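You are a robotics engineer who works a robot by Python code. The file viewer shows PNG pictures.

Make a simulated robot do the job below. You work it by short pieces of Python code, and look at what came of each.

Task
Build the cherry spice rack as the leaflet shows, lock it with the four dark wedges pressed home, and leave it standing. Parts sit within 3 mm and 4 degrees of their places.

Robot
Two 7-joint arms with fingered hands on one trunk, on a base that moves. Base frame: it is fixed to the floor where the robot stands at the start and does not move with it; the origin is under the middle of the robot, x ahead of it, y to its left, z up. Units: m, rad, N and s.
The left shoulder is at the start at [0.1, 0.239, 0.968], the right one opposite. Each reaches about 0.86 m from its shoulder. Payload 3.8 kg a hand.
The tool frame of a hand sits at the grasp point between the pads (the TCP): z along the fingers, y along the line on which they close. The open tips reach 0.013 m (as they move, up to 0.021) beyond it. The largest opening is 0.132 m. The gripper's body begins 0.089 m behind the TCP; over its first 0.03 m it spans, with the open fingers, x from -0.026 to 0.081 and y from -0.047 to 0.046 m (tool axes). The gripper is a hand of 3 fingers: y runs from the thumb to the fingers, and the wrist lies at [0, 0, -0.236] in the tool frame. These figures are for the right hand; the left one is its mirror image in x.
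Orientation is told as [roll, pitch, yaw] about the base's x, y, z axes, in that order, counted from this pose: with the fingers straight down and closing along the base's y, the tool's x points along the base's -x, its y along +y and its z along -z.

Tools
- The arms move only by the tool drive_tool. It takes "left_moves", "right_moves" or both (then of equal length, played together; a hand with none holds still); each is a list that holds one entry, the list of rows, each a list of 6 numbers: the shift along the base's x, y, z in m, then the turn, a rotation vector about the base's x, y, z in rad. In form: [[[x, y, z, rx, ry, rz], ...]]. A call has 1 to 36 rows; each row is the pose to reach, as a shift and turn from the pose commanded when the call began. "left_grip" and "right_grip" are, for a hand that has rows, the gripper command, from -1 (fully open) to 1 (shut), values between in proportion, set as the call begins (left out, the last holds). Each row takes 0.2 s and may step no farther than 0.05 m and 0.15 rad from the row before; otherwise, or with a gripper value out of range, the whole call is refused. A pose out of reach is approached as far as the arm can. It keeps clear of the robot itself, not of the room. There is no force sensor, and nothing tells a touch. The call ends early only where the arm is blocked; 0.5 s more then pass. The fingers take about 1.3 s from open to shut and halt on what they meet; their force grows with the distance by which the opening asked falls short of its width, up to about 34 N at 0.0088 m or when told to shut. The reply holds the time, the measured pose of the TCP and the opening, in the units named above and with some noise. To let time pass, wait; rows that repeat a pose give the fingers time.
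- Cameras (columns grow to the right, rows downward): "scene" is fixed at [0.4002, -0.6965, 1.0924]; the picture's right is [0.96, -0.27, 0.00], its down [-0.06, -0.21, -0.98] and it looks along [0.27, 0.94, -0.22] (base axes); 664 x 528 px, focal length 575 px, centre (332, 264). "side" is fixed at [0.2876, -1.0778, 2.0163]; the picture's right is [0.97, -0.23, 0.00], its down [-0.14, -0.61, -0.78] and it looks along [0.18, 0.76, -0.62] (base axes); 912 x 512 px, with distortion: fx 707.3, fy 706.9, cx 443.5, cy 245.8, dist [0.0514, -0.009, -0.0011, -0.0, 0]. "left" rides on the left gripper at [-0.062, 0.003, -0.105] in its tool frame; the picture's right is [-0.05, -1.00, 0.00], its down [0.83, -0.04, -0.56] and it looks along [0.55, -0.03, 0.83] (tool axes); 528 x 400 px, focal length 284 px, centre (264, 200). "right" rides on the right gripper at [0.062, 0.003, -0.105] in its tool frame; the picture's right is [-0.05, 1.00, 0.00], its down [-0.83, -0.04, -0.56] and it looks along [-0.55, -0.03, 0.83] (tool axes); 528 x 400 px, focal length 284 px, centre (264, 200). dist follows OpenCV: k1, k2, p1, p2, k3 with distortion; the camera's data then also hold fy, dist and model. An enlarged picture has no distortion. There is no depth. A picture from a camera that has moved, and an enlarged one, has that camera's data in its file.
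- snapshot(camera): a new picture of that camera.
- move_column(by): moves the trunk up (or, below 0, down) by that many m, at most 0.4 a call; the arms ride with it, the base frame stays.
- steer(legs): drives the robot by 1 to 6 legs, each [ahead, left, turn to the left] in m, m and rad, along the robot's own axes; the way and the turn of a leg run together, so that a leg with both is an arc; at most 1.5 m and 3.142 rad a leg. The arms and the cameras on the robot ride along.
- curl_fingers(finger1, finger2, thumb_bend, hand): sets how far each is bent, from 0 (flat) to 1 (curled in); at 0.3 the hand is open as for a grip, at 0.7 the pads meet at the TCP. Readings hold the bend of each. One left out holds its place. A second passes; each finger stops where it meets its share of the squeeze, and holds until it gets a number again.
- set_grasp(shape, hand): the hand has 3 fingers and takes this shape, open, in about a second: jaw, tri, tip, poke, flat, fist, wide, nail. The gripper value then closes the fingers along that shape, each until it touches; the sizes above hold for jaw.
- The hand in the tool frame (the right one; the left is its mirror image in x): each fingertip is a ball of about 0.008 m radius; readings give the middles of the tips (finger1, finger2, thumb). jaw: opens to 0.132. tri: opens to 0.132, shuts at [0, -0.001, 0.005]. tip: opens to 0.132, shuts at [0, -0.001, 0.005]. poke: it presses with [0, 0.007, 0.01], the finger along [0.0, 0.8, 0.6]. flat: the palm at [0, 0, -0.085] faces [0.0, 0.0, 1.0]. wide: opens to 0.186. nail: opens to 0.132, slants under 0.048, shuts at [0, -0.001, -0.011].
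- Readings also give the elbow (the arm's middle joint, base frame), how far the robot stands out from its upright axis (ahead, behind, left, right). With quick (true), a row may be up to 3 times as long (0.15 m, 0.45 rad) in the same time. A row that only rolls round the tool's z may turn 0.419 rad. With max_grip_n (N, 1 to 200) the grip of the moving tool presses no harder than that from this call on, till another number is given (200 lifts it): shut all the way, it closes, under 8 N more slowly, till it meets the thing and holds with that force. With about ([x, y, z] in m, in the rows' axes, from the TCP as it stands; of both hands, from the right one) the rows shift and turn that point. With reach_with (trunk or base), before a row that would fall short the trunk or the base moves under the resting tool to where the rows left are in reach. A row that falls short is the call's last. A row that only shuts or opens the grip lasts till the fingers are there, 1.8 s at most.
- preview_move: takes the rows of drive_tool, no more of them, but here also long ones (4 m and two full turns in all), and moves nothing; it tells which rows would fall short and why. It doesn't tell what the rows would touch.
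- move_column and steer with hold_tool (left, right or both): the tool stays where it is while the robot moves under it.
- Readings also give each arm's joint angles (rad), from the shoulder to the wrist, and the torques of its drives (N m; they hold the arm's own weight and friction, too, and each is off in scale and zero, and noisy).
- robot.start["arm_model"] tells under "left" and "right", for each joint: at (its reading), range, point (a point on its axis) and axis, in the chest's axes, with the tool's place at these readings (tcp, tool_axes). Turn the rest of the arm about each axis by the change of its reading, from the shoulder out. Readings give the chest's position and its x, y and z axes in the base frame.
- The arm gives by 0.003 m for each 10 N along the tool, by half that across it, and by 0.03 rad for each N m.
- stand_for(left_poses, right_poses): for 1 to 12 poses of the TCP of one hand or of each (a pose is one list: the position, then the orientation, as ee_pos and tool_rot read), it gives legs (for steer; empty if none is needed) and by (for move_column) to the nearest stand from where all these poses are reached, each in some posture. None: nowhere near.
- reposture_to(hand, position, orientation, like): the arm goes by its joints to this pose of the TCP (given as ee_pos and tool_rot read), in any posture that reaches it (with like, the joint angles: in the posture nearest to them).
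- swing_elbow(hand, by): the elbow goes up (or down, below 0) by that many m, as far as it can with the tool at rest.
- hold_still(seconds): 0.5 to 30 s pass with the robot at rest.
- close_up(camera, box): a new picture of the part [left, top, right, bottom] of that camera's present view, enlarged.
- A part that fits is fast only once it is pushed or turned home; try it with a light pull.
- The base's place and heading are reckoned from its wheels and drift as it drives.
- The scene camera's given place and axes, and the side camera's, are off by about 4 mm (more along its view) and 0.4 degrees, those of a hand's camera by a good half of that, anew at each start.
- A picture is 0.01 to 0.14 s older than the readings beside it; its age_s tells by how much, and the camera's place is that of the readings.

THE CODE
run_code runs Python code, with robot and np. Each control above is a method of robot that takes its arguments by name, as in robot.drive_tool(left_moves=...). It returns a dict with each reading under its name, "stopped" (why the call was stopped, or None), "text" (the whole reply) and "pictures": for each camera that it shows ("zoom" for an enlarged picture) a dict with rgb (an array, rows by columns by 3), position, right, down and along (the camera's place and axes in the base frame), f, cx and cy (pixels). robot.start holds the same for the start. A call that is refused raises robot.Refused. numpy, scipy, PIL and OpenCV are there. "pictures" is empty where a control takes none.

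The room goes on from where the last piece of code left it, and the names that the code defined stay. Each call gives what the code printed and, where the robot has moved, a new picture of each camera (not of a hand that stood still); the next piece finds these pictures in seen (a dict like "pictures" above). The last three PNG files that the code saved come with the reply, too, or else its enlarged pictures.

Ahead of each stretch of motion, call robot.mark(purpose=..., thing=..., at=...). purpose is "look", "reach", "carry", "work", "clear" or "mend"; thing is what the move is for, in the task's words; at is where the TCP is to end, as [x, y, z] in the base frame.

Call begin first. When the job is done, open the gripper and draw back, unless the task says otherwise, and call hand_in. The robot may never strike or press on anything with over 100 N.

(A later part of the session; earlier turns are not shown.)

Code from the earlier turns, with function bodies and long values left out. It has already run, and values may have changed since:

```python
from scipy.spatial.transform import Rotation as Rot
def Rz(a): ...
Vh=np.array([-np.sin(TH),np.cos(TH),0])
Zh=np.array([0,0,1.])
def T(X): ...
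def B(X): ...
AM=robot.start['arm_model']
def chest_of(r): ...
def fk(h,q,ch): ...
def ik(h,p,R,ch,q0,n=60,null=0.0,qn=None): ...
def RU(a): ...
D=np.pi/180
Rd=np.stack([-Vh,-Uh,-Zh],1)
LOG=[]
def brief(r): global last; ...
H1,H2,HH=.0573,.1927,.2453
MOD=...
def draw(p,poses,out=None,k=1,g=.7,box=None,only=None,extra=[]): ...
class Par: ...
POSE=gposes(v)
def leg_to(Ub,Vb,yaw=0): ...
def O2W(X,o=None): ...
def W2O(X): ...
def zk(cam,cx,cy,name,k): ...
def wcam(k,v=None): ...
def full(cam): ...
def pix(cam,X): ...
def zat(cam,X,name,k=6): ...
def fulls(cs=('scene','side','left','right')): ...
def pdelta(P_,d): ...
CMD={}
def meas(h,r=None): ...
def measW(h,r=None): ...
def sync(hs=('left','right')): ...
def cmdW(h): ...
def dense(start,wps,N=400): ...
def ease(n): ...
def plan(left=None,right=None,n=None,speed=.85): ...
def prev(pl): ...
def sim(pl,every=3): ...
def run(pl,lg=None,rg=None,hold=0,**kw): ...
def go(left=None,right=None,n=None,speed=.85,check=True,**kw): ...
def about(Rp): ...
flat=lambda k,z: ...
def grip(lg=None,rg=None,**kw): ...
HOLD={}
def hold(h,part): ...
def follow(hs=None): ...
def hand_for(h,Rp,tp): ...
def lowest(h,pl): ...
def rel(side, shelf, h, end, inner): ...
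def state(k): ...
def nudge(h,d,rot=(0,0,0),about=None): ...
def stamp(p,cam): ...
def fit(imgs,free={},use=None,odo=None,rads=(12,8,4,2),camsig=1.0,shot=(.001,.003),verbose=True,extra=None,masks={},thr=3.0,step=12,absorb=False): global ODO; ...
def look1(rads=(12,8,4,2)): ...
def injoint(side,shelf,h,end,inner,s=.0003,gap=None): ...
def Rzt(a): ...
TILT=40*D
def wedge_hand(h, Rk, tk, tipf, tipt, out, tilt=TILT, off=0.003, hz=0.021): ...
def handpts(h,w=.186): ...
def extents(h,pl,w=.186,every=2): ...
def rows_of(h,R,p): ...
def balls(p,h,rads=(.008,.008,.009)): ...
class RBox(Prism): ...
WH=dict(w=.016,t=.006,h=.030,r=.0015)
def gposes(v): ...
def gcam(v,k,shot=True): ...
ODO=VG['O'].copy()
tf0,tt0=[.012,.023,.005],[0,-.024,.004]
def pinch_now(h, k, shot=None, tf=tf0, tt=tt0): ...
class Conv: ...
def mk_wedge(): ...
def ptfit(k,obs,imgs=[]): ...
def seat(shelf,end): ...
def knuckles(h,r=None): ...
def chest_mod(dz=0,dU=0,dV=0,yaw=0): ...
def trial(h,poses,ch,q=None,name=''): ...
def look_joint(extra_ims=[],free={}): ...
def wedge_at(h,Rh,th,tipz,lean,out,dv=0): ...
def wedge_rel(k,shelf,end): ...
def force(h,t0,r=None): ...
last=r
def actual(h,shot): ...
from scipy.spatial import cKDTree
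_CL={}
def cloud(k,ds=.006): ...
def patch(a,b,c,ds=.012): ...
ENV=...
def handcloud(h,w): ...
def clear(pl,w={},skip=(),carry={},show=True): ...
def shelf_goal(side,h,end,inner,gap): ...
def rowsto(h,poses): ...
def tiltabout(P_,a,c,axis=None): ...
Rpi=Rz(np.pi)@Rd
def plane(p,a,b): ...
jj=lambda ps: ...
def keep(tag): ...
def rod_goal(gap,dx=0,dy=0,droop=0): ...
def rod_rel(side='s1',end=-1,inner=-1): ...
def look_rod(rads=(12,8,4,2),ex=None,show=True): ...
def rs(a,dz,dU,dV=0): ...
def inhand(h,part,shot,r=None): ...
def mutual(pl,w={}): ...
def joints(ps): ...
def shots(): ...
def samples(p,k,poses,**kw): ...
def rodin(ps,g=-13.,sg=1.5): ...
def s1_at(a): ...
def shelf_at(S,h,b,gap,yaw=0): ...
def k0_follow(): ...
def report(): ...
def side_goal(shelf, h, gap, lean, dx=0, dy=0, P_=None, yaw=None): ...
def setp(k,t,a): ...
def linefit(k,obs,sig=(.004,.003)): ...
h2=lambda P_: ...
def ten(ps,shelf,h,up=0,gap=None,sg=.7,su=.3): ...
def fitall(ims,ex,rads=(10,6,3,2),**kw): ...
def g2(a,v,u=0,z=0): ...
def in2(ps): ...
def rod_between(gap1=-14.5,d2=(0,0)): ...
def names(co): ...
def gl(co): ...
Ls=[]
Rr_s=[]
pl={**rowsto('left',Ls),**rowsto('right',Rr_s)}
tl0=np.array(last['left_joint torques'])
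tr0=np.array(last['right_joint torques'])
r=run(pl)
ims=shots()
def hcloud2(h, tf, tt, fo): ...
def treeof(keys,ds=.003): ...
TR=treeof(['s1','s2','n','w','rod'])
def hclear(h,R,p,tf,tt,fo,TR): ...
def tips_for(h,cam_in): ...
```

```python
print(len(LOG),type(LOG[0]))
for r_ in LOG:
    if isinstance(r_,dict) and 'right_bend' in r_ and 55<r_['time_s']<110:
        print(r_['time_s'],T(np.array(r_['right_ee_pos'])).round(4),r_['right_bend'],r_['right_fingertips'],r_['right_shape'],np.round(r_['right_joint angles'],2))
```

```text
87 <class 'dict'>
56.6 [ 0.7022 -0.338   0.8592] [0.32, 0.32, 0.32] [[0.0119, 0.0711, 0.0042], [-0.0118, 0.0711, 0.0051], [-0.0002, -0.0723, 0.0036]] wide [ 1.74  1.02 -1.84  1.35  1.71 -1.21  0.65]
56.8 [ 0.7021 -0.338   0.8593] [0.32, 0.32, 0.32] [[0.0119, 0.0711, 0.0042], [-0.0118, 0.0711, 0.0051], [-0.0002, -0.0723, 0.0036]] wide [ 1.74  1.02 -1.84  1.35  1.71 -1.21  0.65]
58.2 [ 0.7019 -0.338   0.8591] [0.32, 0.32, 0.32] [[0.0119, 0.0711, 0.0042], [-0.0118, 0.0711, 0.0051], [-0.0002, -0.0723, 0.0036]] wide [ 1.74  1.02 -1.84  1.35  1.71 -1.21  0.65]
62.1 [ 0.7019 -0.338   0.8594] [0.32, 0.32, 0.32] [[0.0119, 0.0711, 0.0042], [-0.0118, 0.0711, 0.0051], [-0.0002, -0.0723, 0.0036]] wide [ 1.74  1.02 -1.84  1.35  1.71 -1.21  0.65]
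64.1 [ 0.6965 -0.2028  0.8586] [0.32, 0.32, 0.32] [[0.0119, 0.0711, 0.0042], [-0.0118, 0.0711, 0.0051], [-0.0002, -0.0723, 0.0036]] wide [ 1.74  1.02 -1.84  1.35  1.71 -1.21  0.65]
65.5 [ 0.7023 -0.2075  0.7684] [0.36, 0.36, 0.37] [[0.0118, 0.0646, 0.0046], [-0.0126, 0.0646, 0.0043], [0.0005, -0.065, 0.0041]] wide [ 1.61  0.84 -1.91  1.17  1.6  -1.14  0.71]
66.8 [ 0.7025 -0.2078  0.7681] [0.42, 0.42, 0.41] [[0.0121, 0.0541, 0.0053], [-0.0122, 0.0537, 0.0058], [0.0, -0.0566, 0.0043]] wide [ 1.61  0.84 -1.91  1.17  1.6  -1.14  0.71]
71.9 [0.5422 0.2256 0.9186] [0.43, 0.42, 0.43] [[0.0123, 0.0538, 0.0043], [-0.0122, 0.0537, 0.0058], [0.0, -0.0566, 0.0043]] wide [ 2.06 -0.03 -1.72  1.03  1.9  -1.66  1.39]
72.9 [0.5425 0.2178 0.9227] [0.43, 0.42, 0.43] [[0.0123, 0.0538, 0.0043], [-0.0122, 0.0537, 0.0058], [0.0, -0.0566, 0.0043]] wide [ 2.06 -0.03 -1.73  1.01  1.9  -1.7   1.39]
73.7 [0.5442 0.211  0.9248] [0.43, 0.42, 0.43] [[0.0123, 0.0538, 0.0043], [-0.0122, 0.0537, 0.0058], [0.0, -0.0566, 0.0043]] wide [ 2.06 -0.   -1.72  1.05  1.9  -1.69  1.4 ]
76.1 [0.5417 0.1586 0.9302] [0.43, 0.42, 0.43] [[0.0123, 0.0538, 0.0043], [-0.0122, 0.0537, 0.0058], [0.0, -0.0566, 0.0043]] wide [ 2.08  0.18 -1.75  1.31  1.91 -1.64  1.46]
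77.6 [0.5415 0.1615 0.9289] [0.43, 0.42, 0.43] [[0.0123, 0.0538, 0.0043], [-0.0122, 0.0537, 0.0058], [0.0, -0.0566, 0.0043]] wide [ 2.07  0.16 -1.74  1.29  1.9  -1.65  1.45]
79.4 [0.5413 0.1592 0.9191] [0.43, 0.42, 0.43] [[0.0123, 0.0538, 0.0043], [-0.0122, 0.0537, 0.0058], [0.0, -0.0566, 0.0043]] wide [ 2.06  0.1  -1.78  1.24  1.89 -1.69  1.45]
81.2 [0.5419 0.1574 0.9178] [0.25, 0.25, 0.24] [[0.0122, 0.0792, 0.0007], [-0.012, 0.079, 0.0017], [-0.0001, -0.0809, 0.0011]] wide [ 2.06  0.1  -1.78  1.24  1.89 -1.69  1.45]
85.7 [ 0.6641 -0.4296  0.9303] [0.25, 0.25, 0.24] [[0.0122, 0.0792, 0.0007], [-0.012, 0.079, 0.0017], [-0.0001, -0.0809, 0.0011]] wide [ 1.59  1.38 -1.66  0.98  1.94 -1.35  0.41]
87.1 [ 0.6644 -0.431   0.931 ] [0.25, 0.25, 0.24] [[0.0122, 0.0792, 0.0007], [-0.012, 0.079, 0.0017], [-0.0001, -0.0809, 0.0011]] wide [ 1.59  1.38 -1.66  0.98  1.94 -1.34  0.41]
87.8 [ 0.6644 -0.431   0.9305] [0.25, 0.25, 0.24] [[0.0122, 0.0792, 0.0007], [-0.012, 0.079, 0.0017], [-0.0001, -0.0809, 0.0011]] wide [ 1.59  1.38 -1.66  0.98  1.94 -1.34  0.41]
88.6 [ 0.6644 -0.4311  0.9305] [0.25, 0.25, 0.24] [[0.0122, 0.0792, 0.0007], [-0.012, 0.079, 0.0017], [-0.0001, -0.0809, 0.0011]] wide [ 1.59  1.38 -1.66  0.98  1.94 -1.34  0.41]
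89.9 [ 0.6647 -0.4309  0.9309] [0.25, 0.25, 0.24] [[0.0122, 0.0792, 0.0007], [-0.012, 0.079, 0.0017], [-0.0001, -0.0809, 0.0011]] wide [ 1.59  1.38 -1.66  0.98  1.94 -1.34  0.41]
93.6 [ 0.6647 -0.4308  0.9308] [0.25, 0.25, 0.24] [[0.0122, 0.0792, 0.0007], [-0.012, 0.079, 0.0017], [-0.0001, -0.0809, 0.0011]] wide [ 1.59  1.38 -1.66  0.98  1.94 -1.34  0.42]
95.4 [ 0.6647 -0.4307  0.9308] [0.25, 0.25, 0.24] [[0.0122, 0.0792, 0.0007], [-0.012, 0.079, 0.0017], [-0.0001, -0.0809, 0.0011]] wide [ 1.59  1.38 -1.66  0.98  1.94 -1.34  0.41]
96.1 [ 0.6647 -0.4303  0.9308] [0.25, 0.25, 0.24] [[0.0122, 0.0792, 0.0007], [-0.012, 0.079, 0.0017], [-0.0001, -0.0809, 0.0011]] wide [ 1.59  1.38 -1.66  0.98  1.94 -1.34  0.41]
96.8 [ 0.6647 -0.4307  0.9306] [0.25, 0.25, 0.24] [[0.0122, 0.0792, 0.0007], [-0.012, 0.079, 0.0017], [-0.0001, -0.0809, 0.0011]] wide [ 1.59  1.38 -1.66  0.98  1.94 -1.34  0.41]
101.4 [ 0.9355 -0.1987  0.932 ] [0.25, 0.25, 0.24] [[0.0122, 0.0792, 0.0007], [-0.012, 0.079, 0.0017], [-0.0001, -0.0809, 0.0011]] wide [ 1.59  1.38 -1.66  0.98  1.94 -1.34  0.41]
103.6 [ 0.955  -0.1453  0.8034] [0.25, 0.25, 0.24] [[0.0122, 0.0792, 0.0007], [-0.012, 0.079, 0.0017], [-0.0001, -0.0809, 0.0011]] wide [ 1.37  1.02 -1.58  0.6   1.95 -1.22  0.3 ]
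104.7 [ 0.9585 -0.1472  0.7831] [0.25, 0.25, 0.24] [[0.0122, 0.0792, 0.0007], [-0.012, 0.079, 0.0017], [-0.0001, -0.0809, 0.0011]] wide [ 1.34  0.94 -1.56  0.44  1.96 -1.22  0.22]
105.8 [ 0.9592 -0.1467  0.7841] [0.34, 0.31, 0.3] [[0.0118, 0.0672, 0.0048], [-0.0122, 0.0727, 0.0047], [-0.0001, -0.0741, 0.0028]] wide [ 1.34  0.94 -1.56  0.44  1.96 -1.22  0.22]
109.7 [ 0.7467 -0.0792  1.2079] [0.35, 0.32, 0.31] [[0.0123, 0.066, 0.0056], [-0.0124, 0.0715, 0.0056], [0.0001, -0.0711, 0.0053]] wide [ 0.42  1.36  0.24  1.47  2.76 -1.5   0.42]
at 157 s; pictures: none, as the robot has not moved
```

```python
for r_ in LOG:
    if isinstance(r_,dict) and 'right_bend' in r_ and 28<r_['time_s']<55:
        print(r_['time_s'],T(np.array(r_['right_ee_pos'])).round(4),r_['right_bend'],r_['right_fingertips'],r_['right_shape'],np.round(r_['right_joint angles'],2),r_['stopped'])
```

```text
31.5 [ 0.7974 -0.2995  0.8511] [0.55, 0.55, 0.55] [[0.012, 0.0324, 0.0063], [-0.0116, 0.0335, 0.0044], [-0.0005, -0.0341, 0.0039]] wide [ 1.68  1.09 -1.14  0.78  2.25 -1.46  0.25] None
33.4 [ 0.7992 -0.2684  0.8123] [0.38, 0.39, 0.39] [[0.0122, 0.0598, 0.0056], [-0.0123, 0.0596, 0.0051], [-0.0002, -0.061, 0.005]] wide [ 1.64  1.06 -1.18  0.84  2.28 -1.34  0.26] None
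33.9 [ 0.7982 -0.2678  0.8144] [0.38, 0.39, 0.39] [[0.0122, 0.0598, 0.0056], [-0.0123, 0.0596, 0.0051], [-0.0002, -0.061, 0.005]] wide [ 1.64  1.06 -1.18  0.85  2.28 -1.34  0.27] None
34.8 [ 0.7982 -0.2676  0.8144] [0.56, 0.39, 0.55] [[0.0122, 0.0313, 0.0046], [-0.0123, 0.0596, 0.0051], [-0.0001, -0.0332, 0.0036]] fingers [ 1.64  1.06 -1.18  0.85  2.28 -1.34  0.27] None
36.1 [ 0.7955 -0.268   0.8167] [0.57, 0.39, 0.67] [[0.0123, 0.0274, 0.009], [-0.0123, 0.0596, 0.0051], [-0.0002, -0.0149, 0.0054]] fingers [ 1.64  1.07 -1.18  0.86  2.28 -1.35  0.27] None
38.0 [ 0.7941 -0.2673  0.8719] [0.53, 0.39, 0.69] [[0.0116, 0.0341, 0.0102], [-0.0123, 0.0596, 0.0051], [-0.0002, -0.0083, 0.002]] fingers [ 1.7   1.13 -1.14  0.94  2.26 -1.39  0.37] None
40.3 [ 0.5853 -0.1226  0.8999] [0.53, 0.39, 0.69] [[0.0116, 0.0341, 0.0102], [-0.0123, 0.0596, 0.0051], [-0.0002, -0.0083, 0.002]] fingers [ 1.64  1.61 -1.23  2.35  1.66 -0.55  1.49] None
42.4 [ 0.5862 -0.1237  0.8989] [0.52, 0.39, 0.69] [[0.0116, 0.0341, 0.0102], [-0.0123, 0.0596, 0.0051], [-0.0003, -0.0071, 0.002]] fingers [ 1.37  1.35 -1.48  2.12  1.57 -0.38  1.36] None
44.0 [ 0.5248 -0.0628  0.8765] [0.52, 0.39, 0.69] [[0.0116, 0.0341, 0.0102], [-0.0123, 0.0596, 0.0051], [-0.0003, -0.0071, 0.002]] fingers [ 1.16  1.2  -1.33  2.3   0.86 -0.54  1.98] None
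45.5 [ 0.5238 -0.0629  0.8467] [0.52, 0.39, 0.69] [[0.0116, 0.0341, 0.0102], [-0.0123, 0.0596, 0.0051], [-0.0003, -0.0071, 0.002]] fingers [ 1.1   1.16 -1.37  2.24  0.78 -0.5   1.99] None
47.0 [ 0.5278 -0.0679  0.8327] [0.65, 0.39, 0.61] [[0.012, 0.0157, 0.0063], [-0.0123, 0.0596, 0.0051], [0.0002, -0.029, 0.0073]] fingers [ 1.08  1.14 -1.38  2.21  0.77 -0.48  1.96] None
49.8 [ 0.5087 -0.0837  0.8727] [0.57, 0.39, 0.46] [[0.012, 0.0283, 0.0049], [-0.0123, 0.0596, 0.0051], [0.0004, -0.062, 0.0052]] fingers [ 1.59  1.18 -1.71  2.17  1.62 -0.53  1.2 ] None
51.1 [ 0.51   -0.0696  0.8531] [0.57, 0.39, 0.46] [[0.012, 0.0283, 0.0049], [-0.0123, 0.0596, 0.0051], [0.0004, -0.062, 0.0052]] fingers [ 1.56  1.11 -1.72  2.13  1.54 -0.51  1.26] None
52.4 [ 0.5102 -0.0698  0.853 ] [0.57, 0.39, 0.46] [[0.012, 0.0283, 0.0049], [-0.0123, 0.0596, 0.0051], [0.0004, -0.062, 0.0052]] fingers [ 1.56  1.12 -1.72  2.13  1.51 -0.49  1.27] None
54.0 [ 0.5421 -0.123   0.8909] [0.57, 0.39, 0.46] [[0.0124, 0.0303, 0.0049], [-0.0123, 0.0596, 0.0051], [0.0007, -0.0634, 0.0048]] fingers [ 1.65  1.24 -1.68  2.08  1.8  -0.69  1.02] None
at 157 s; pictures: none, as the robot has not moved
```

```python
print(WH, T(np.array(last['chest position'])), T(O2W(np.r_[last['robot x, y, heading'][:2],0])))
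OBST=cKDTree(np.vstack([cloud(k)@POSE[k][0].T+POSE[k][1] for k in('s1','s2','n','rod','w')]+[ENV['leaflet']]))
def armclear(h,q,ch):
    J=fk(h,q,ch)[2];X=O2W(np.vstack([np.linspace(J[1],J[3],10),np.linspace(J[3],J[5],10)]));return (OBST.query(X)[0]-np.r_[np.full(10,.055),np.linspace(.055,.04,10)]).min()
def trial2(h,poses,ch,q,name=''):
    rg=np.array(AM[h]['range'])
    for R_,p_ in poses:
        p0_,R0_,_,_=fk(h,q,ch);c_,pp,RR=dense((R0_,p0_),[(Rz(-ODO[2])@R_,W2O(p_))],N=16);worst=0;cl=9
        for i in range(16):q,e=ik(h,pp[i],RR[i].as_matrix(),ch,q,null=.03);worst=max(worst,e);cl=min(cl,armclear(h,q,ch))
        J=fk(h,q,ch)[2]
        print('  ',name,h[0],q.round(2),'elb',T(J[3]).round(2),'d %.2f worst %.4f lim %.2f clear end %.0f min %.0f'%(np.linalg.norm(J[5]-J[1]),worst,np.minimum(q-rg[:,0],rg[:,1]-q).min(),armclear(h,q,ch)*1e3,cl*1e3))
    return q
def wpose(h,P_,out,tilt,cam_in,up=0,off=.002,hz=.022):
    tf,tt,fo=tips_for(h,cam_in);return wedge_hand(h,P_[0],P_[1]+Zh*up,tf,tt,out,tilt*D,off=off,hz=hz)
bx=T(O2W(np.r_[last['robot x, y, heading'][:2],0]))
chn=chest_of(last)
ql,_=ik('left',W2O(B([.56,.40,1.10])),RU(-45*D)@Rd,chn,np.array(last['left_joint angles']),n=200,null=.03)
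ql=trial2('left',[(RU(-70*D)@Rd,B([.54,.36,.87])),(RU(-45*D)@Rd,B([.55,.25,1.1]))],chn,np.array(last['left_joint angles']))
for Ub,Vb,yaw in[(.21,-.33,0),(.21,-.38,0),(.21,-.44,0),(.2,-.33,-15),(.2,-.38,-15)]:
    ch=chest_mod(0,Ub-bx[0],Vb-bx[1],yaw*D);print(Ub,Vb,yaw)
    trial2('left',[wpose('left',POSE['k3'],1,42,False,.06),wpose('left',POSE['k3'],1,42,False)],ch,ql)
    q=trial2('right',[wpose('right',POSE['k1'],-1,25,True),wpose('right',seat('n',-1),-1,25,True,.06)],ch,np.array(last['right_joint angles']))
    q=trial2('right',[wpose('right',POSE['k2'],1,18,False,.1),wpose('right',POSE['k2'],1,18,False)],ch,q)
```

```text
{'w': 0.0165, 't': 0.006, 'h': 0.03, 'r': 0.0015} [0.1351 0.1282 1.1709] [0.1398 0.1271 0.0001]
    l [ 0.35  0.96 -0.21  1.56 -0.96  1.35  0.03] elb [0.24 0.62 0.98] d 0.48 worst 0.0000 lim 0.66 clear end 225 min 143
    l [ 1.15  1.26 -0.52  1.99 -1.07  1.28  0.98] elb [0.36 0.63 1.16] d 0.39 worst 0.0000 lim 0.52 clear end 242 min 201
0.21 -0.33 0
    l [ 1.4   0.38 -1.    0.82 -1.33  1.11  0.25] elb [ 0.55 -0.08  1.08] d 0.59 worst 0.0000 lim 0.78 clear end 11 min 6
    l [ 1.37  0.29 -1.07  0.63 -1.24  1.05  0.08] elb [ 0.55 -0.1   1.06] d 0.61 worst 0.0000 lim 0.59 clear end 11 min 8
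    r [ 1.38  0.41 -1.09  0.88  1.58 -1.15  0.85] elb [ 0.55 -0.59  1.07] d 0.59 worst 0.0000 lim 0.81 clear end 368 min 368
    r [ 1.85  0.15 -1.11  1.5   1.5  -1.3   1.98] elb [ 0.56 -0.46  1.2 ] d 0.49 worst 0.0000 lim 0.55 clear end 213 min 208
    r [ 1.83  0.05 -1.54  0.37  1.56 -1.63  0.43] elb [ 0.55 -0.44  1.17] d 0.62 worst 0.0000 lim 0.34 clear end 285 min 213
    r [ 1.66 -0.15 -1.47  0.05  1.4  -1.47  0.31] elb [ 0.52 -0.4   1.11] d 0.62 worst 0.0126 lim 0.01 clear end 243 min 243
0.21 -0.38 0
    l [ 1.35  0.5  -0.98  0.92 -1.31  1.14  0.23] elb [ 0.55 -0.08  1.08] d 0.58 worst 0.0000 lim 0.87 clear end 11 min 4
    l [ 1.32  0.42 -1.06  0.76 -1.23  1.07  0.07] elb [ 0.54 -0.11  1.06] d 0.60 worst 0.0000 lim 0.72 clear end 13 min 10
    r [ 1.44  0.27 -1.1   0.72  1.58 -1.13  0.85] elb [ 0.56 -0.59  1.08] d 0.60 worst 0.0000 lim 0.67 clear end 368 min 368
    r [ 1.92 -0.   -1.11  1.27  1.51 -1.28  1.91] elb [ 0.54 -0.46  1.21] d 0.53 worst 0.0000 lim 0.40 clear end 213 min 208
    r [ 1.85 -0.14 -1.54  0.12  1.57 -1.63  0.37] elb [ 0.52 -0.43  1.16] d 0.62 worst 0.0216 lim 0.09 clear end 289 min 213
    r [ 1.68 -0.21 -1.5   0.05  1.43 -1.48  0.37] elb [ 0.51 -0.43  1.11] d 0.62 worst 0.0341 lim 0.02 clear end 253 min 253
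0.21 -0.44 0
    l [ 1.3   0.62 -0.95  0.98 -1.27  1.19  0.16] elb [ 0.54 -0.1   1.08] d 0.58 worst 0.0000 lim 0.82 clear end 23 min 11
    l [ 1.27  0.54 -1.04  0.83 -1.2   1.11  0.01] elb [ 0.54 -0.12  1.06] d 0.59 worst 0.0000 lim 0.79 clear end 28 min 23
    r [ 1.58 -0.05 -1.06  0.19  1.65 -1.12  0.64] elb [ 0.53 -0.54  1.1 ] d 0.62 worst 0.0003 lim 0.15 clear end 362 min 362
    r [ 2.03 -0.22 -1.1   0.89  1.57 -1.25  1.76] elb [ 0.49 -0.46  1.21] d 0.59 worst 0.0002 lim 0.19 clear end 213 min 208
    r [ 1.88 -0.23 -1.5   0.07  1.54 -1.63  0.41] elb [ 0.5  -0.47  1.16] d 0.62 worst 0.0495 lim 0.03 clear end 297 min 213
    r [ 1.71 -0.27 -1.51  0.06  1.45 -1.48  0.45] elb [ 0.49 -0.47  1.11] d 0.62 worst 0.0631 lim 0.03 clear end 264 min 264
0.2 -0.33 -15
    l [ 1.19  0.78 -0.92  1.23 -1.38  1.02  0.47] elb [ 0.59 -0.03  1.07] d 0.54 worst 0.0000 lim 0.99 clear end 6 min 6
    l [ 1.16  0.72 -1.    1.11 -1.32  0.93  0.34] elb [ 0.59 -0.04  1.05] d 0.56 worst 0.0000 lim 1.08 clear end -14 min -14
    r [ 1.56 -0.05 -1.15  0.33  1.7  -1.17  0.52] elb [ 0.48 -0.51  1.09] d 0.62 worst 0.0342 lim 0.30 clear end 345 min 345
    r [ 1.98 -0.1  -1.13  1.23  1.62 -1.24  1.72] elb [ 0.48 -0.46  1.21] d 0.54 worst 0.0000 lim 0.30 clear end 213 min 208
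    r [ 1.89 -0.17 -1.46  0.33  1.46 -1.59  0.37] elb [ 0.48 -0.45  1.17] d 0.62 worst 0.0554 lim 0.23 clear end 286 min 213
    r [ 1.72 -0.35 -1.44  0.05  1.31 -1.43  0.26] elb [ 0.45 -0.41  1.11] d 0.62 worst 0.0701 lim 0.02 clear end 242 min 242
0.2 -0.38 -15
    l [ 1.12  0.89 -0.88  1.29 -1.33  1.05  0.4 ] elb [ 0.58 -0.04  1.07] d 0.53 worst 0.0000 lim 0.96 clear end 4 min 4
    l [ 1.09  0.83 -0.96  1.17 -1.29  0.96  0.28] elb [ 0.58 -0.05  1.05] d 0.55 worst 0.0000 lim 1.05 clear end -16 min -16
    r [ 1.63 -0.25 -1.07  0.03  1.69 -1.15  0.43] elb [ 0.47 -0.5   1.1 ] d 0.62 worst 0.0495 lim 0.00 clear end 339 min 339
    r [ 2.3  -0.4  -1.62  0.03  2.72 -1.56  0.9 ] elb [ 0.42 -0.4   1.24] d 0.62 worst 0.1319 lim 0.00 clear end 313 min 271
    r [ 1.96 -0.34 -1.77  0.11  1.89 -1.56  0.31] elb [ 0.45 -0.45  1.16] d 0.62 worst 0.0774 lim 0.06 clear end 291 min 291
    r [ 1.75 -0.4  -1.51  0.03  1.43 -1.3   0.31] elb [ 0.44 -0.45  1.11] d 0.62 worst 0.0769 lim 0.00 clear end 259 min 259
at 157 s; pictures: none, as the robot has not moved
```

```python
q0=np.array(last['right_joint angles'])
def seqI(Ub,Vb,yaw,dz=0):
    ch=chest_mod(dz,Ub-bx[0],Vb-bx[1],yaw*D);print('---',Ub,Vb,yaw,dz)
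    q=trial2('right',[wpose('right',POSE['k1'],-1,25,True,.06),wpose('right',POSE['k1'],-1,25,True)],ch,q0,'k1')
    q=trial2('right',[wpose('right',seat('n',-1),-1,25,True,.05),wpose('right',seat('n',-1),-1,25,True,.0)],ch,q,'UR')
    q=trial2('right',[wpose('right',POSE['k2'],1,18,False,.1),wpose('right',POSE['k2'],1,18,False)],ch,q,'k2')
    q=trial2('right',[(RU(-18*D)@Rpi,B([.58,-.1,1.11])),wpose('right',seat('n',1),1,18,False,.12),wpose('right',seat('n',1),1,18,False,.0)],ch,q,'UL')
    q=trial2('right',[(RU(-18*D)@Rpi,B([.58,-.1,1.11])),wpose('right',POSE['k3'],1,40,False,.1),wpose('right',POSE['k3'],1,40,False)],ch,q,'k3')
    return q
qa=seqI(.21,.05,8);qb=seqI(.21,.1,10);qc=seqI(.21,.0,0)
for Ub,Vb,yaw in[(.21,.25,10),(.2,.32,10),(.18,.4,0),(.2,.35,20)]:
    ch=chest_mod(0,Ub-bx[0],Vb-bx[1],yaw*D);print(Ub,Vb,yaw)
    trial2('right',[(RU(-40*D)@Rpi,B([.6,.0,1.1])),(RU(-40*D)@Rpi,B([.55,.36,1.08])),(RU(-40*D)@Rpi,B([.54,.35,.89])),wpose('right',seat('w',1),1,40,False,.04),wpose('right',seat('w',1),1,40,False,.01)],ch,qa,'LL')
```

```text
--- 0.21 0.05 8 0
   k1 r [ 0.97  1.19 -0.66  1.    1.8  -1.47  0.29] elb [ 0.5  -0.41  1.11] d 0.57 worst 0.0000 lim 0.54 clear end 240 min 188
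   k1 r [ 0.93  1.11 -0.68  0.89  1.77 -1.39  0.2 ] elb [ 0.5  -0.4   1.08] d 0.58 worst 0.0000 lim 0.61 clear end 231 min 231
   UR r [ 1.04  1.46 -0.52  2.45  1.84 -1.3   1.64] elb [ 0.46 -0.45  1.18] d 0.27 worst 0.0000 lim 0.06 clear end 204 min 201
   UR r [ 0.96  1.45 -0.64  2.48  1.68 -1.2   1.62] elb [ 0.46 -0.45  1.17] d 0.26 worst 0.0000 lim 0.04 clear end 162 min 162
   k2 r [ 1.36  1.26 -1.21  1.34  1.34 -1.57  0.28] elb [ 0.52 -0.39  1.18] d 0.52 worst 0.0000 lim 0.43 clear end 241 min 162
   k2 r [ 1.3   1.16 -1.37  1.24  1.34 -1.35  0.32] elb [ 0.54 -0.38  1.14] d 0.54 worst 0.0000 lim 0.66 clear end 231 min 231
   UL r [ 2.15  1.16 -1.47  2.09  2.04 -1.81  1.48] elb [ 0.53 -0.32  1.34] d 0.36 worst 0.0000 lim 0.20 clear end 257 min 191
   UL r [ 2.37 -0.19 -1.49  0.57  2.07 -1.92  1.12] elb [0.45 0.08 1.29] d 0.61 worst 0.0000 lim 0.09 clear end 215 min 215
   UL r [ 2.14 -0.21 -1.52  0.75  1.92 -1.74  1.24] elb [0.48 0.08 1.23] d 0.60 worst 0.0000 lim 0.19 clear end 143 min 143
   k3 r [ 2.26  1.17 -1.6   2.09  2.06 -1.74  1.44] elb [ 0.52 -0.31  1.36] d 0.36 worst 0.0000 lim 0.27 clear end 261 min 143
   k3 r [ 1.68  1.19 -1.85  1.34  1.29 -1.49  0.45] elb [ 0.55 -0.36  1.22] d 0.52 worst 0.0000 lim 0.52 clear end 240 min 209
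   k3 r [ 1.4   1.06 -1.66  1.19  1.14 -1.43  0.48] elb [ 0.56 -0.35  1.14] d 0.55 worst 0.0000 lim 0.58 clear end 215 min 215
--- 0.21 0.1 10 0
   k1 r [ 0.93  1.24 -0.61  0.85  1.82 -1.53  0.13] elb [ 0.5  -0.36  1.11] d 0.59 worst 0.0000 lim 0.48 clear end 203 min 135
   k1 r [ 0.9   1.14 -0.62  0.72  1.78 -1.46  0.03] elb [ 0.51 -0.35  1.08] d 0.60 worst 0.0000 lim 0.55 clear end 191 min 191
   UR r [ 0.55  1.79 -0.15  2.44  2.03 -1.12  1.35] elb [ 0.39 -0.43  1.24] d 0.27 worst 0.0000 lim 0.07 clear end 204 min 190
   UR r [ 0.46  1.65 -0.19  2.47  1.81 -1.13  1.4 ] elb [ 0.4  -0.43  1.19] d 0.26 worst 0.0000 lim 0.04 clear end 162 min 162
   k2 r [ 1.17  1.34 -0.97  1.31  1.27 -1.6   0.16] elb [ 0.51 -0.36  1.16] d 0.53 worst 0.0000 lim 0.41 clear end 210 min 162
   k2 r [ 1.15  1.25 -1.21  1.21  1.3  -1.35  0.2 ] elb [ 0.52 -0.35  1.14] d 0.54 worst 0.0000 lim 0.66 clear end 200 min 200
   UL r [ 2.03  1.36 -1.35  2.18  2.   -1.89  1.43] elb [ 0.52 -0.31  1.32] d 0.34 worst 0.0000 lim 0.12 clear end 232 min 191
   UL r [ 2.32  0.11 -1.5   1.08  2.12 -1.8   1.34] elb [0.51 0.07 1.33] d 0.56 worst 0.0000 lim 0.20 clear end 214 min 214
   UL r [ 2.13  0.05 -1.57  1.18  1.97 -1.64  1.42] elb [0.54 0.08 1.26] d 0.55 worst 0.0000 lim 0.37 clear end 149 min 149
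   k3 r [ 2.25  1.37 -1.62  2.18  2.03 -1.78  1.37] elb [ 0.5  -0.31  1.35] d 0.34 worst 0.0000 lim 0.23 clear end 238 min 149
   k3 r [ 1.61  1.32 -1.8   1.33  1.25 -1.44  0.37] elb [ 0.54 -0.33  1.22] d 0.52 worst 0.0000 lim 0.56 clear end 213 min 209
   k3 r [ 1.32  1.18 -1.61  1.18  1.11 -1.37  0.41] elb [ 0.55 -0.32  1.15] d 0.55 worst 0.0000 lim 0.64 clear end 189 min 189
--- 0.21 0.0 0 0
   k1 r [ 1.2   0.96 -0.83  0.93  1.74 -1.45  0.35] elb [ 0.5  -0.43  1.1 ] d 0.58 worst 0.0000 lim 0.55 clear end 283 min 282
   k1 r [ 1.15  0.88 -0.84  0.81  1.72 -1.38  0.26] elb [ 0.5  -0.42  1.08] d 0.59 worst 0.0000 lim 0.63 clear end 272 min 272
   UR r [ 1.38  1.12 -0.84  2.33  1.72 -1.33  1.75] elb [ 0.49 -0.45  1.17] d 0.30 worst 0.0000 lim 0.19 clear end 204 min 201
   UR r [ 1.36  1.14 -1.02  2.35  1.6  -1.2   1.73] elb [ 0.48 -0.46  1.17] d 0.30 worst 0.0000 lim 0.17 clear end 162 min 162
   k2 r [ 1.61  0.97 -1.47  1.18  1.44 -1.52  0.32] elb [ 0.53 -0.4   1.19] d 0.55 worst 0.0000 lim 0.48 clear end 283 min 162
   k2 r [ 1.47  0.86 -1.51  1.07  1.38 -1.36  0.33] elb [ 0.54 -0.38  1.14] d 0.56 worst 0.0000 lim 0.64 clear end 247 min 247
   UL r [ 2.23  0.85 -1.52  1.87  2.05 -1.75  1.42] elb [ 0.51 -0.31  1.36] d 0.42 worst 0.0000 lim 0.26 clear end 275 min 191
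   UL r [ 2.51 -0.4  -1.57  0.34  2.21 -1.82  0.97] elb [0.4  0.04 1.28] d 0.62 worst 0.0415 lim 0.00 clear end 232 min 224
   UL r [ 2.24 -0.4  -1.49  0.53  1.93 -1.66  1.13] elb [0.43 0.03 1.23] d 0.61 worst 0.0409 lim 0.00 clear end 150 min 150
   k3 r [ 2.26  0.85 -1.56  1.87  2.06 -1.72  1.41] elb [ 0.51 -0.31  1.37] d 0.42 worst 0.0001 lim 0.29 clear end 275 min 150
   k3 r [ 1.76  0.86 -1.88  1.16  1.37 -1.51  0.44] elb [ 0.55 -0.36  1.22] d 0.55 worst 0.0000 lim 0.50 clear end 243 min 209
   k3 r [ 1.5   0.75 -1.7   0.98  1.17 -1.46  0.44] elb [ 0.55 -0.35  1.13] d 0.57 worst 0.0000 lim 0.54 clear end 212 min 212
0.21 0.25 10
   LL r [ 2.26  1.23 -1.81  2.15  1.89 -1.97  1.39] elb [ 0.52 -0.12  1.36] d 0.35 worst 0.0000 lim 0.04 clear end 219 min 15
   LL r [ 2.36  0.09 -1.76  1.13  2.26 -1.97  1.5 ] elb [0.51 0.23 1.33] d 0.56 worst 0.0000 lim 0.04 clear end 236 min 214
   LL r [ 2.01 -0.05 -1.85  1.16  2.02 -1.75  1.65] elb [0.53 0.24 1.21] d 0.55 worst 0.0000 lim 0.26 clear end 98 min 98
   LL r [ 1.97  0.12 -1.85  1.45  1.94 -1.68  1.53] elb [0.57 0.2  1.21] d 0.50 worst 0.0000 lim 0.33 clear end 72 min 72
   LL r [ 1.9   0.08 -1.87  1.41  1.89 -1.66  1.53] elb [0.56 0.2  1.19] d 0.51 worst 0.0000 lim 0.35 clear end 49 min 49
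0.2 0.32 10
   LL r [ 2.24  1.45 -1.84  2.19  1.73 -2.    1.21] elb [ 0.48 -0.11  1.34] d 0.34 worst 0.0000 lim 0.01 clear end 230 min 1
   LL r [ 2.37  0.32 -1.78  1.47  2.25 -1.88  1.56] elb [0.52 0.23 1.36] d 0.50 worst 0.0000 lim 0.13 clear end 246 min 214
   LL r [ 2.02  0.16 -1.89  1.49  1.99 -1.65  1.73] elb [0.56 0.26 1.24] d 0.50 worst 0.0000 lim 0.36 clear end 116 min 116
   LL r [ 1.97  0.31 -1.9   1.71  1.88 -1.61  1.58] elb [0.58 0.21 1.23] d 0.45 worst 0.0000 lim 0.40 clear end 82 min 82
   LL r [ 1.9   0.28 -1.92  1.67  1.83 -1.59  1.59] elb [0.58 0.21 1.21] d 0.46 worst 0.0000 lim 0.41 clear end 60 min 60
0.18 0.4 0
   LL r [ 2.11  1.39 -1.74  1.98  1.52 -1.96  0.88] elb [ 0.4  -0.07  1.32] d 0.39 worst 0.0000 lim 0.05 clear end 245 min 20
   LL r [ 2.38  0.37 -1.8   1.56  2.14 -1.83  1.42] elb [0.48 0.24 1.37] d 0.48 worst 0.0000 lim 0.17 clear end 261 min 214
   LL r [ 2.05  0.21 -1.92  1.58  1.89 -1.61  1.62] elb [0.52 0.26 1.25] d 0.48 worst 0.0000 lim 0.40 clear end 124 min 124
   LL r [ 1.98  0.36 -1.94  1.76  1.76 -1.59  1.44] elb [0.54 0.21 1.24] d 0.44 worst 0.0000 lim 0.42 clear end 85 min 85
   LL r [ 1.91  0.33 -1.95  1.72  1.7  -1.58  1.45] elb [0.54 0.22 1.21] d 0.45 worst 0.0000 lim 0.42 clear end 62 min 62
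0.2 0.35 20
   LL r [ 2.87  1.75 -2.57  2.31  1.66 -2.01  1.16] elb [ 0.47 -0.1   1.33] d 0.30 worst 0.0028 lim 0.00 clear end 233 min -35
   LL r [ 2.34  0.6  -1.82  1.76  2.27 -1.82  1.73] elb [0.57 0.24 1.37] d 0.44 worst 0.0000 lim 0.18 clear end 223 min 214
   LL r [ 1.98  0.43 -1.92  1.77  1.97 -1.58  1.9 ] elb [0.61 0.28 1.25] d 0.44 worst 0.0000 lim 0.43 clear end 131 min 131
   LL r [ 1.91  0.57 -1.93  1.97  1.84 -1.57  1.75] elb [0.63 0.23 1.24] d 0.39 worst 0.0000 lim 0.44 clear end 91 min 91
   LL r [ 1.83  0.54 -1.94  1.92  1.78 -1.56  1.76] elb [0.63 0.23 1.21] d 0.40 worst 0.0000 lim 0.45 clear end 70 min 70
at 157 s; pictures: none, as the robot has not moved
```

```python
for cam_,uv in(('side',(227,62)),('side',(283,112)),('side',(345,92)),('side',(107,52))):
    pass
print([ (pr.__class__.__name__, getattr(pr,'z0',None),getattr(pr,'z1',None),pr.loops[0].max(0) if hasattr(pr,'loops') else None) for pr in MOD['blk']])
HOLD.clear()
Rl,pl_0=cmdW('left');Rr0,pr0=cmdW('right')
RkA,pkA=wpose('right',POSE['k1'],-1,22,True,.075)
sh=B([.21-bx[0],0-bx[1],0])
WL=[(Rl,pl_0+Vh*.035),(RU(-74*D)@Rd,B([.535,.375,.87])),(RU(-50*D)@Rd,B([.43,.53,.95]))]
WR=[(Rr0,pr0-Vh*.035),(RU(50*D)@Rpi,B([.58,-.165,.885])),(RkA,pkA-sh)]
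pl=plan(left=WL,right=WR);prev(pl);clear(pl,{'left':.186,'right':.05});print(T(pkA-sh))
```

```text
[('Prism', 0, 0.042, array([0.024, 0.1  ]))]
10 rows: every row is in reach
   l hand 8s2 28s2 56 70 84 81 97 124 144 154
   l arm 109 99 97 105 134 165 199 230 253 265
   end q [-0.26  1.38  0.38  1.74 -0.85  1.52 -0.02] elb [0.13 0.69 1.12] err 0.0000
   r hand 9s1 34s1 48 69 80 93 109 92 84 82
   r arm 160 165 193 219 232 238 238 232 223 217
   end q [ 1.24  1.   -0.88  0.99  1.74 -1.45  0.41] elb [ 0.43 -0.31  1.12] err 0.0000
[ 0.7268 -0.19    0.8908]
at 157 s; pictures: scene, side
```

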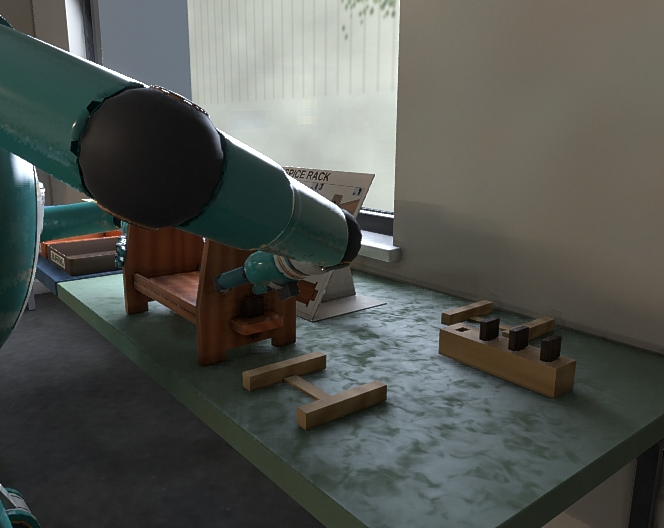

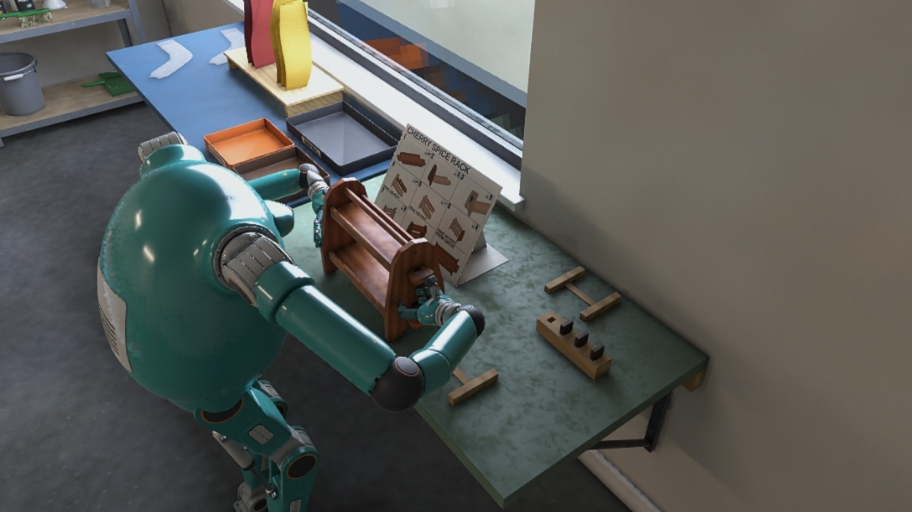

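```python
robot.mark(purpose='clear',thing='second side',at=list(map(float,W2O(B([.43,.53,.95])))))
pl={**rowsto('left',[nudge('left',[.4,2.5,.2]),nudge('left',[.7,4.6,.4])]),**rowsto('right',[nudge('right',[0,-2.2,0]),nudge('right',[0,-4.2,0])])}
r=run(pl)
r=grip(lg=-1)
Rl,pl_0=cmdW('left');Rr0,pr0=cmdW('right')
WL=[(Rl,pl_0+Vh*.035),(RU(-74*D)@Rd,B([.535,.375,.87])),(RU(-50*D)@Rd,B([.43,.53,.95]))]
WR=[(Rr0,pr0-Vh*.035),(RU(50*D)@Rpi,B([.58,-.165,.885])),(RkA,pkA-sh)]
pl=plan(left=WL,right=WR,n=11)
if r['left_grip_width']>.18 and prev(pl):
    r=run(pl,rg=.46)
fulls()
def shots2(hands=('l1',)):
    c2=POSE['s2'][1]+POSE['s2'][0]@[0,.13,0];o=[]
    if 'l1' in hands:o.append(zk('left',264,200,'l1',1))
    if 'r1' in hands:o.append(zk('right',264,200,'r1',1))
    return o+[zat('scene',c2+Zh*.07,'sc',5),zat('scene',c2-Zh*.06,'sd',5),zat('scene',POSE['s1'][1]+Zh*.14,'sa',2.8),zat('side',c2-Vh*.03,'dr',6),zat('side',POSE['s1'][1]+Zh*.14,'da',6)]
def report2():
    rod_rel();rod_rel('s2',1,1);[state(k) for k in('s1','w','n','s2')]
    print('  s1: upper, lower');rel('s1','n',H2,-1,-1);rel('s1','w',H1,-1,-1);print('  s2: upper, lower');rel('s2','n',H2,1,1);rel('s2','w',H1,1,1)
def fitrack(ims,rads=(6,3,2),sig=(.001,.005),**kw):
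    fit(ims,{k:sig for k in('s1','s2','w','n','rod')},use=['s2','rod','s1','n','w'],rads=rads,extra=lambda ps:joints(ps)+in2(ps),**kw);k0_follow();report2()
ims=shots2();fitrack(ims)
draw(wcam('l1'),POSE,'o1.png',1.6,.7);draw(wcam('sa'),POSE,'o2.png',1.3,.7)
```

```text
t 158.2 stopped None
  l T [0.5393 0.271  0.8594] w 0.1586 q [ 0.35  0.61 -0.1   1.61 -1.2   1.4   0.14] elb [0.24  0.546 0.903]
  r T [ 0.5127 -0.0699  0.8715] w 0.037 q [ 0.49  1.3  -0.68  1.79  2.46 -0.95 -0.08] elb [ 0.26  -0.41   1.075]
   left lag mm [ 0.5 -0.4  0.8] deg [ 0.1  -0.06  0.04]
   right lag mm [-1.1 -0.1 -1.3] deg [-0.03  0.1  -0.1 ]
t 159.5 stopped None
  l T [0.5387 0.2718 0.8606] w 0.1852 q [ 0.35  0.61 -0.1   1.61 -1.2   1.4   0.15] elb [0.24  0.546 0.903]
  r T [ 0.5128 -0.0694  0.8712] w 0.0385 q [ 0.5   1.29 -0.68  1.79  2.46 -0.95 -0.08] elb [ 0.261 -0.41   1.075]
   left [[-0.0114, 0.103, -0.0132], [0.0123, 0.1024, -0.0128], [0.0007, -0.1015, -0.0149]] [0.02, 0.02, 0.0]
11 rows: every row is in reach
t 162.9 stopped None
  l T [0.4247 0.5333 0.9509] w 0.1854 q [-0.12  1.18  0.47  1.75 -1.03  1.72  0.13] elb [0.131 0.672 1.055]
  r T [ 0.7274 -0.1819  0.8891] w 0.0498 q [ 1.29  1.03 -1.03  1.    1.85 -1.39  0.4 ] elb [ 0.428 -0.316  1.135]
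   left lag mm [-0.7  0.2  1. ] deg [ 0.04 -0.15  0.12]
   right lag mm [-1.4  2.3 -1.6] deg [ 0.18 -0.04  0.17]
  s1 moved [-0.06  0.17  0.01] [ 0.   -0.03 -0.06] sd [0.4 0.4 0.3] [0.06 0.05 0.1 ]
  s2 moved [-0.    0.   -0.12] [-0.15  0.04 -0.03] sd [0.4 0.5 0.4] [0.13 0.07 0.15]
  w moved [-0.03  0.29  0.02] [ 0.02  0.01 -0.03] sd [0.4 0.4 0.4] [0.04 0.1  0.06]
  n moved [-0.05  0.32 -0.12] [-0.   -0.05  0.04] sd [0.4 0.6 0.4] [0.04 0.11 0.06]
  rod moved [-0.04  0.28 -0.16] [-0.    0.   -0.02] sd [0.4 0.8 0.4] [0.08 0.29 0.09]
  in/found/all l1:s2 52/63/67 l1:s1 14/15/16 l1:n 7/10/12 l1:w 14/17/17 sc:s2 64/69/71 sc:rod 15/15/21 sc:s1 32/37/45 sc:n 17/28/28 sd:s2 67/67/76 sd:s1 30/30/37 sd:n 11/21/21 sd:w 31/33/34 sa:s2 26/28/29 sa:rod 13/15/18 sa:s1 113/117/142 sa:n 33/45/50 sa:w 44/44/56 dr:s2 39/40/80 dr:rod 22/22/22 dr:s1 41/46/66 dr:n 23/24/41 da:s1 47/49/118 da:n 14/15/70 da:w 22/22/62
  cam {'left[': [-0.4, 0.3, -0.5, -0.8, 0.0, 0.4], 'scene': [0.3, 0.1, -0.1, -0.1, 0.3, 0.2], 'side': [0.1, 0.0, -0.1, -0.0, 0.2, -0.2]}
  peg tip vs hole: across -0.18 up -0.37 gap -13.62 mm; axis across -0.10 up 0.06 deg
  peg tip vs hole: across -0.62 up -0.31 gap -15.85 mm; axis across -0.10 up 0.24 deg
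   s1 [ 0.5393 -0.0455  0.7497] [-0.04  0.04 -0.14]
   w [0.5396 0.1119 0.807 ] [ 0.01  0.12 -0.09]
   n [0.5396 0.1124 0.9422] [ 0.04  0.09 -0.01]
   s2 [0.5398 0.2693 0.7498] [-0.22  0.08 -0.14]
  s1: upper, lower
  tenon end vs slot: across 0.28  up -0.37  gap -54.60 mm; turn about U,V,Z [0.08 0.04 0.13]
  tenon end vs slot: across 0.05  up -0.04  gap -55.01 mm; turn about U,V,Z [0.05 0.08 0.05]
  s2: upper, lower
  tenon end vs slot: across -0.52  up 0.02  gap -54.63 mm; turn about U,V,Z [0.26 0.   0.14]
  tenon end vs slot: across -0.06  up 0.14  gap -54.65 mm; turn about U,V,Z [0.23 0.04 0.05]
at 163 s; pictures: scene, right, left, side, o1.png, o2.png
```

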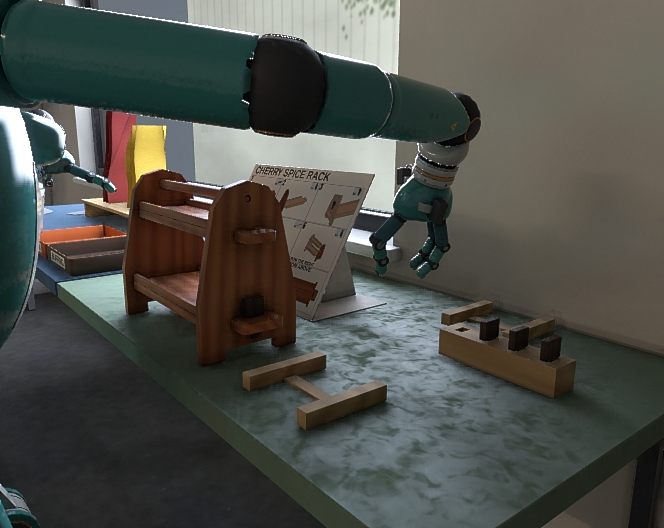

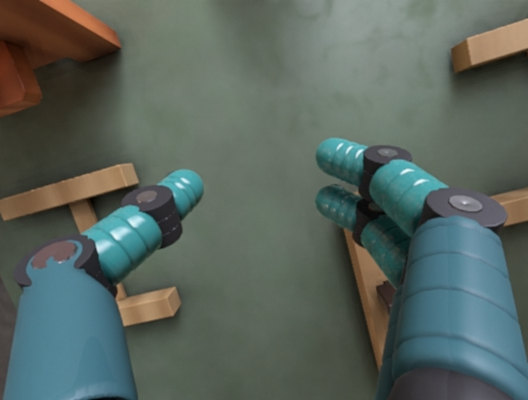

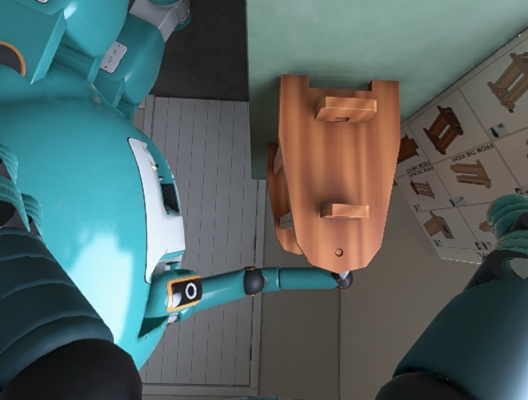

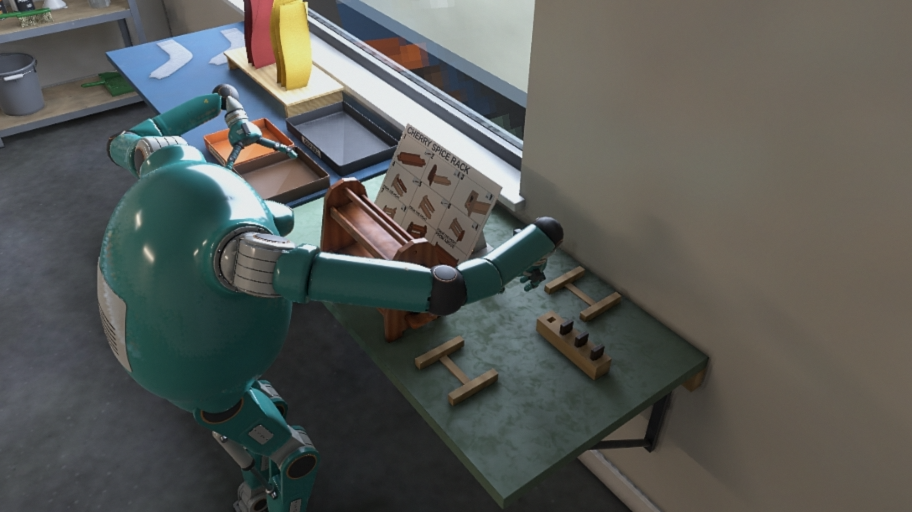

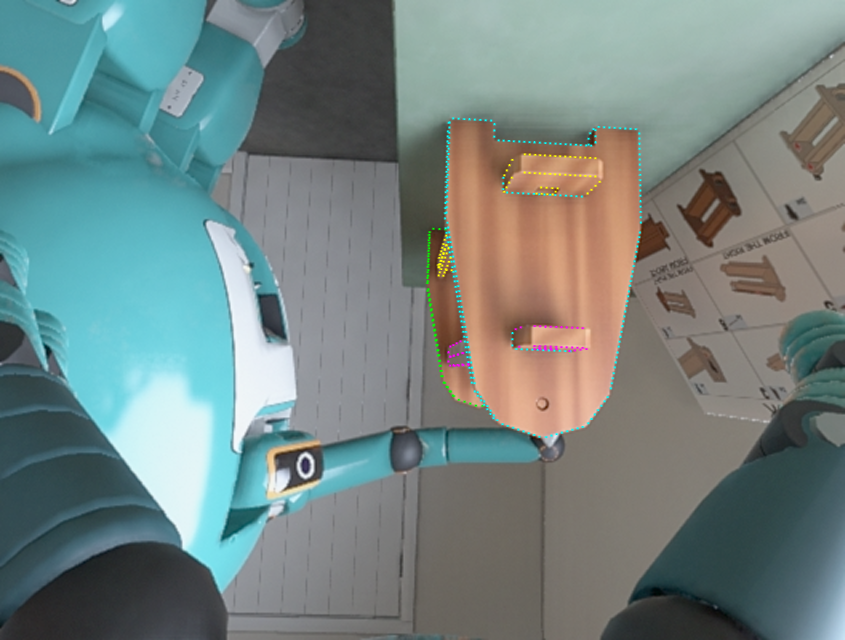

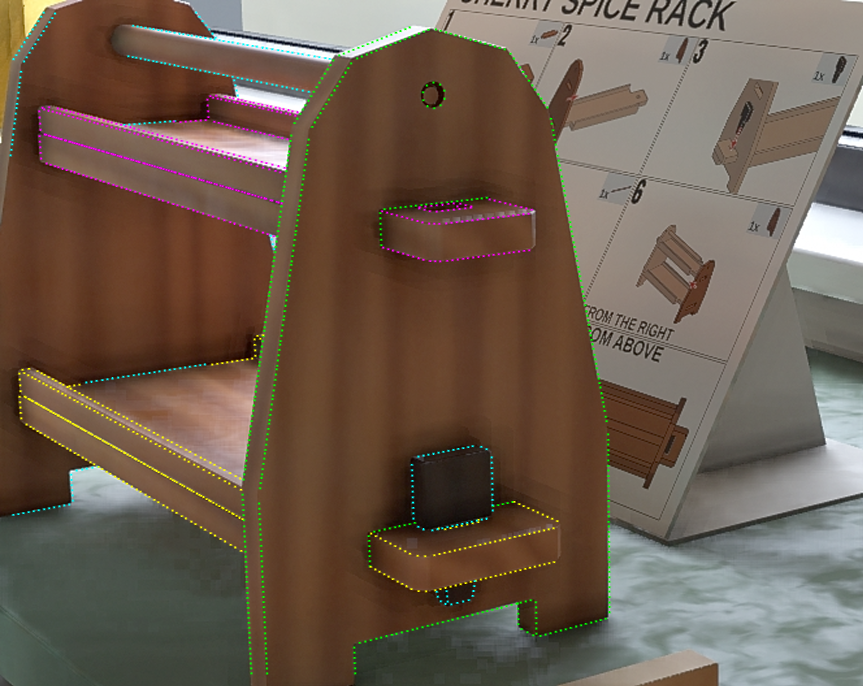

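```python
robot.mark(purpose='reach',thing='dark wedge',at=list(map(float,W2O(pkA))))
lg_=leg_to(.21,0,0);print(lg_)
r=robot.steer(legs=[lg_]);brief(r);sync()
fulls()
ims=[zk('left',264,200,'l1',1),zk('right',264,200,'r1',1),zat('scene',POSE['k2'][1],'sk',6),zat('side',POSE['k2'][1],'dk',6),zat('scene',POSE['s1'][1]+Zh*.14,'sa',2.8)]
draw(wcam('l1'),POSE,'o1.png',1.6,.7);draw(wcam('r1'),POSE,'o2.png',1.6,.7)
```

```text
[0.07041660202995939, -0.1269093429492206, 0.004171483591838443]
t 165.0 stopped None
  l T [0.4951 0.4084 0.9509] w 0.1854 q [-0.12  1.18  0.47  1.75 -1.03  1.72  0.13] elb [0.199 0.549 1.053]
  r T [ 0.8022 -0.305   0.8886] w 0.0498 q [ 1.3   1.03 -1.03  1.    1.84 -1.39  0.41] elb [ 0.504 -0.439  1.132]
at 165 s; pictures: scene, right, left, side, o1.png, o2.png
```

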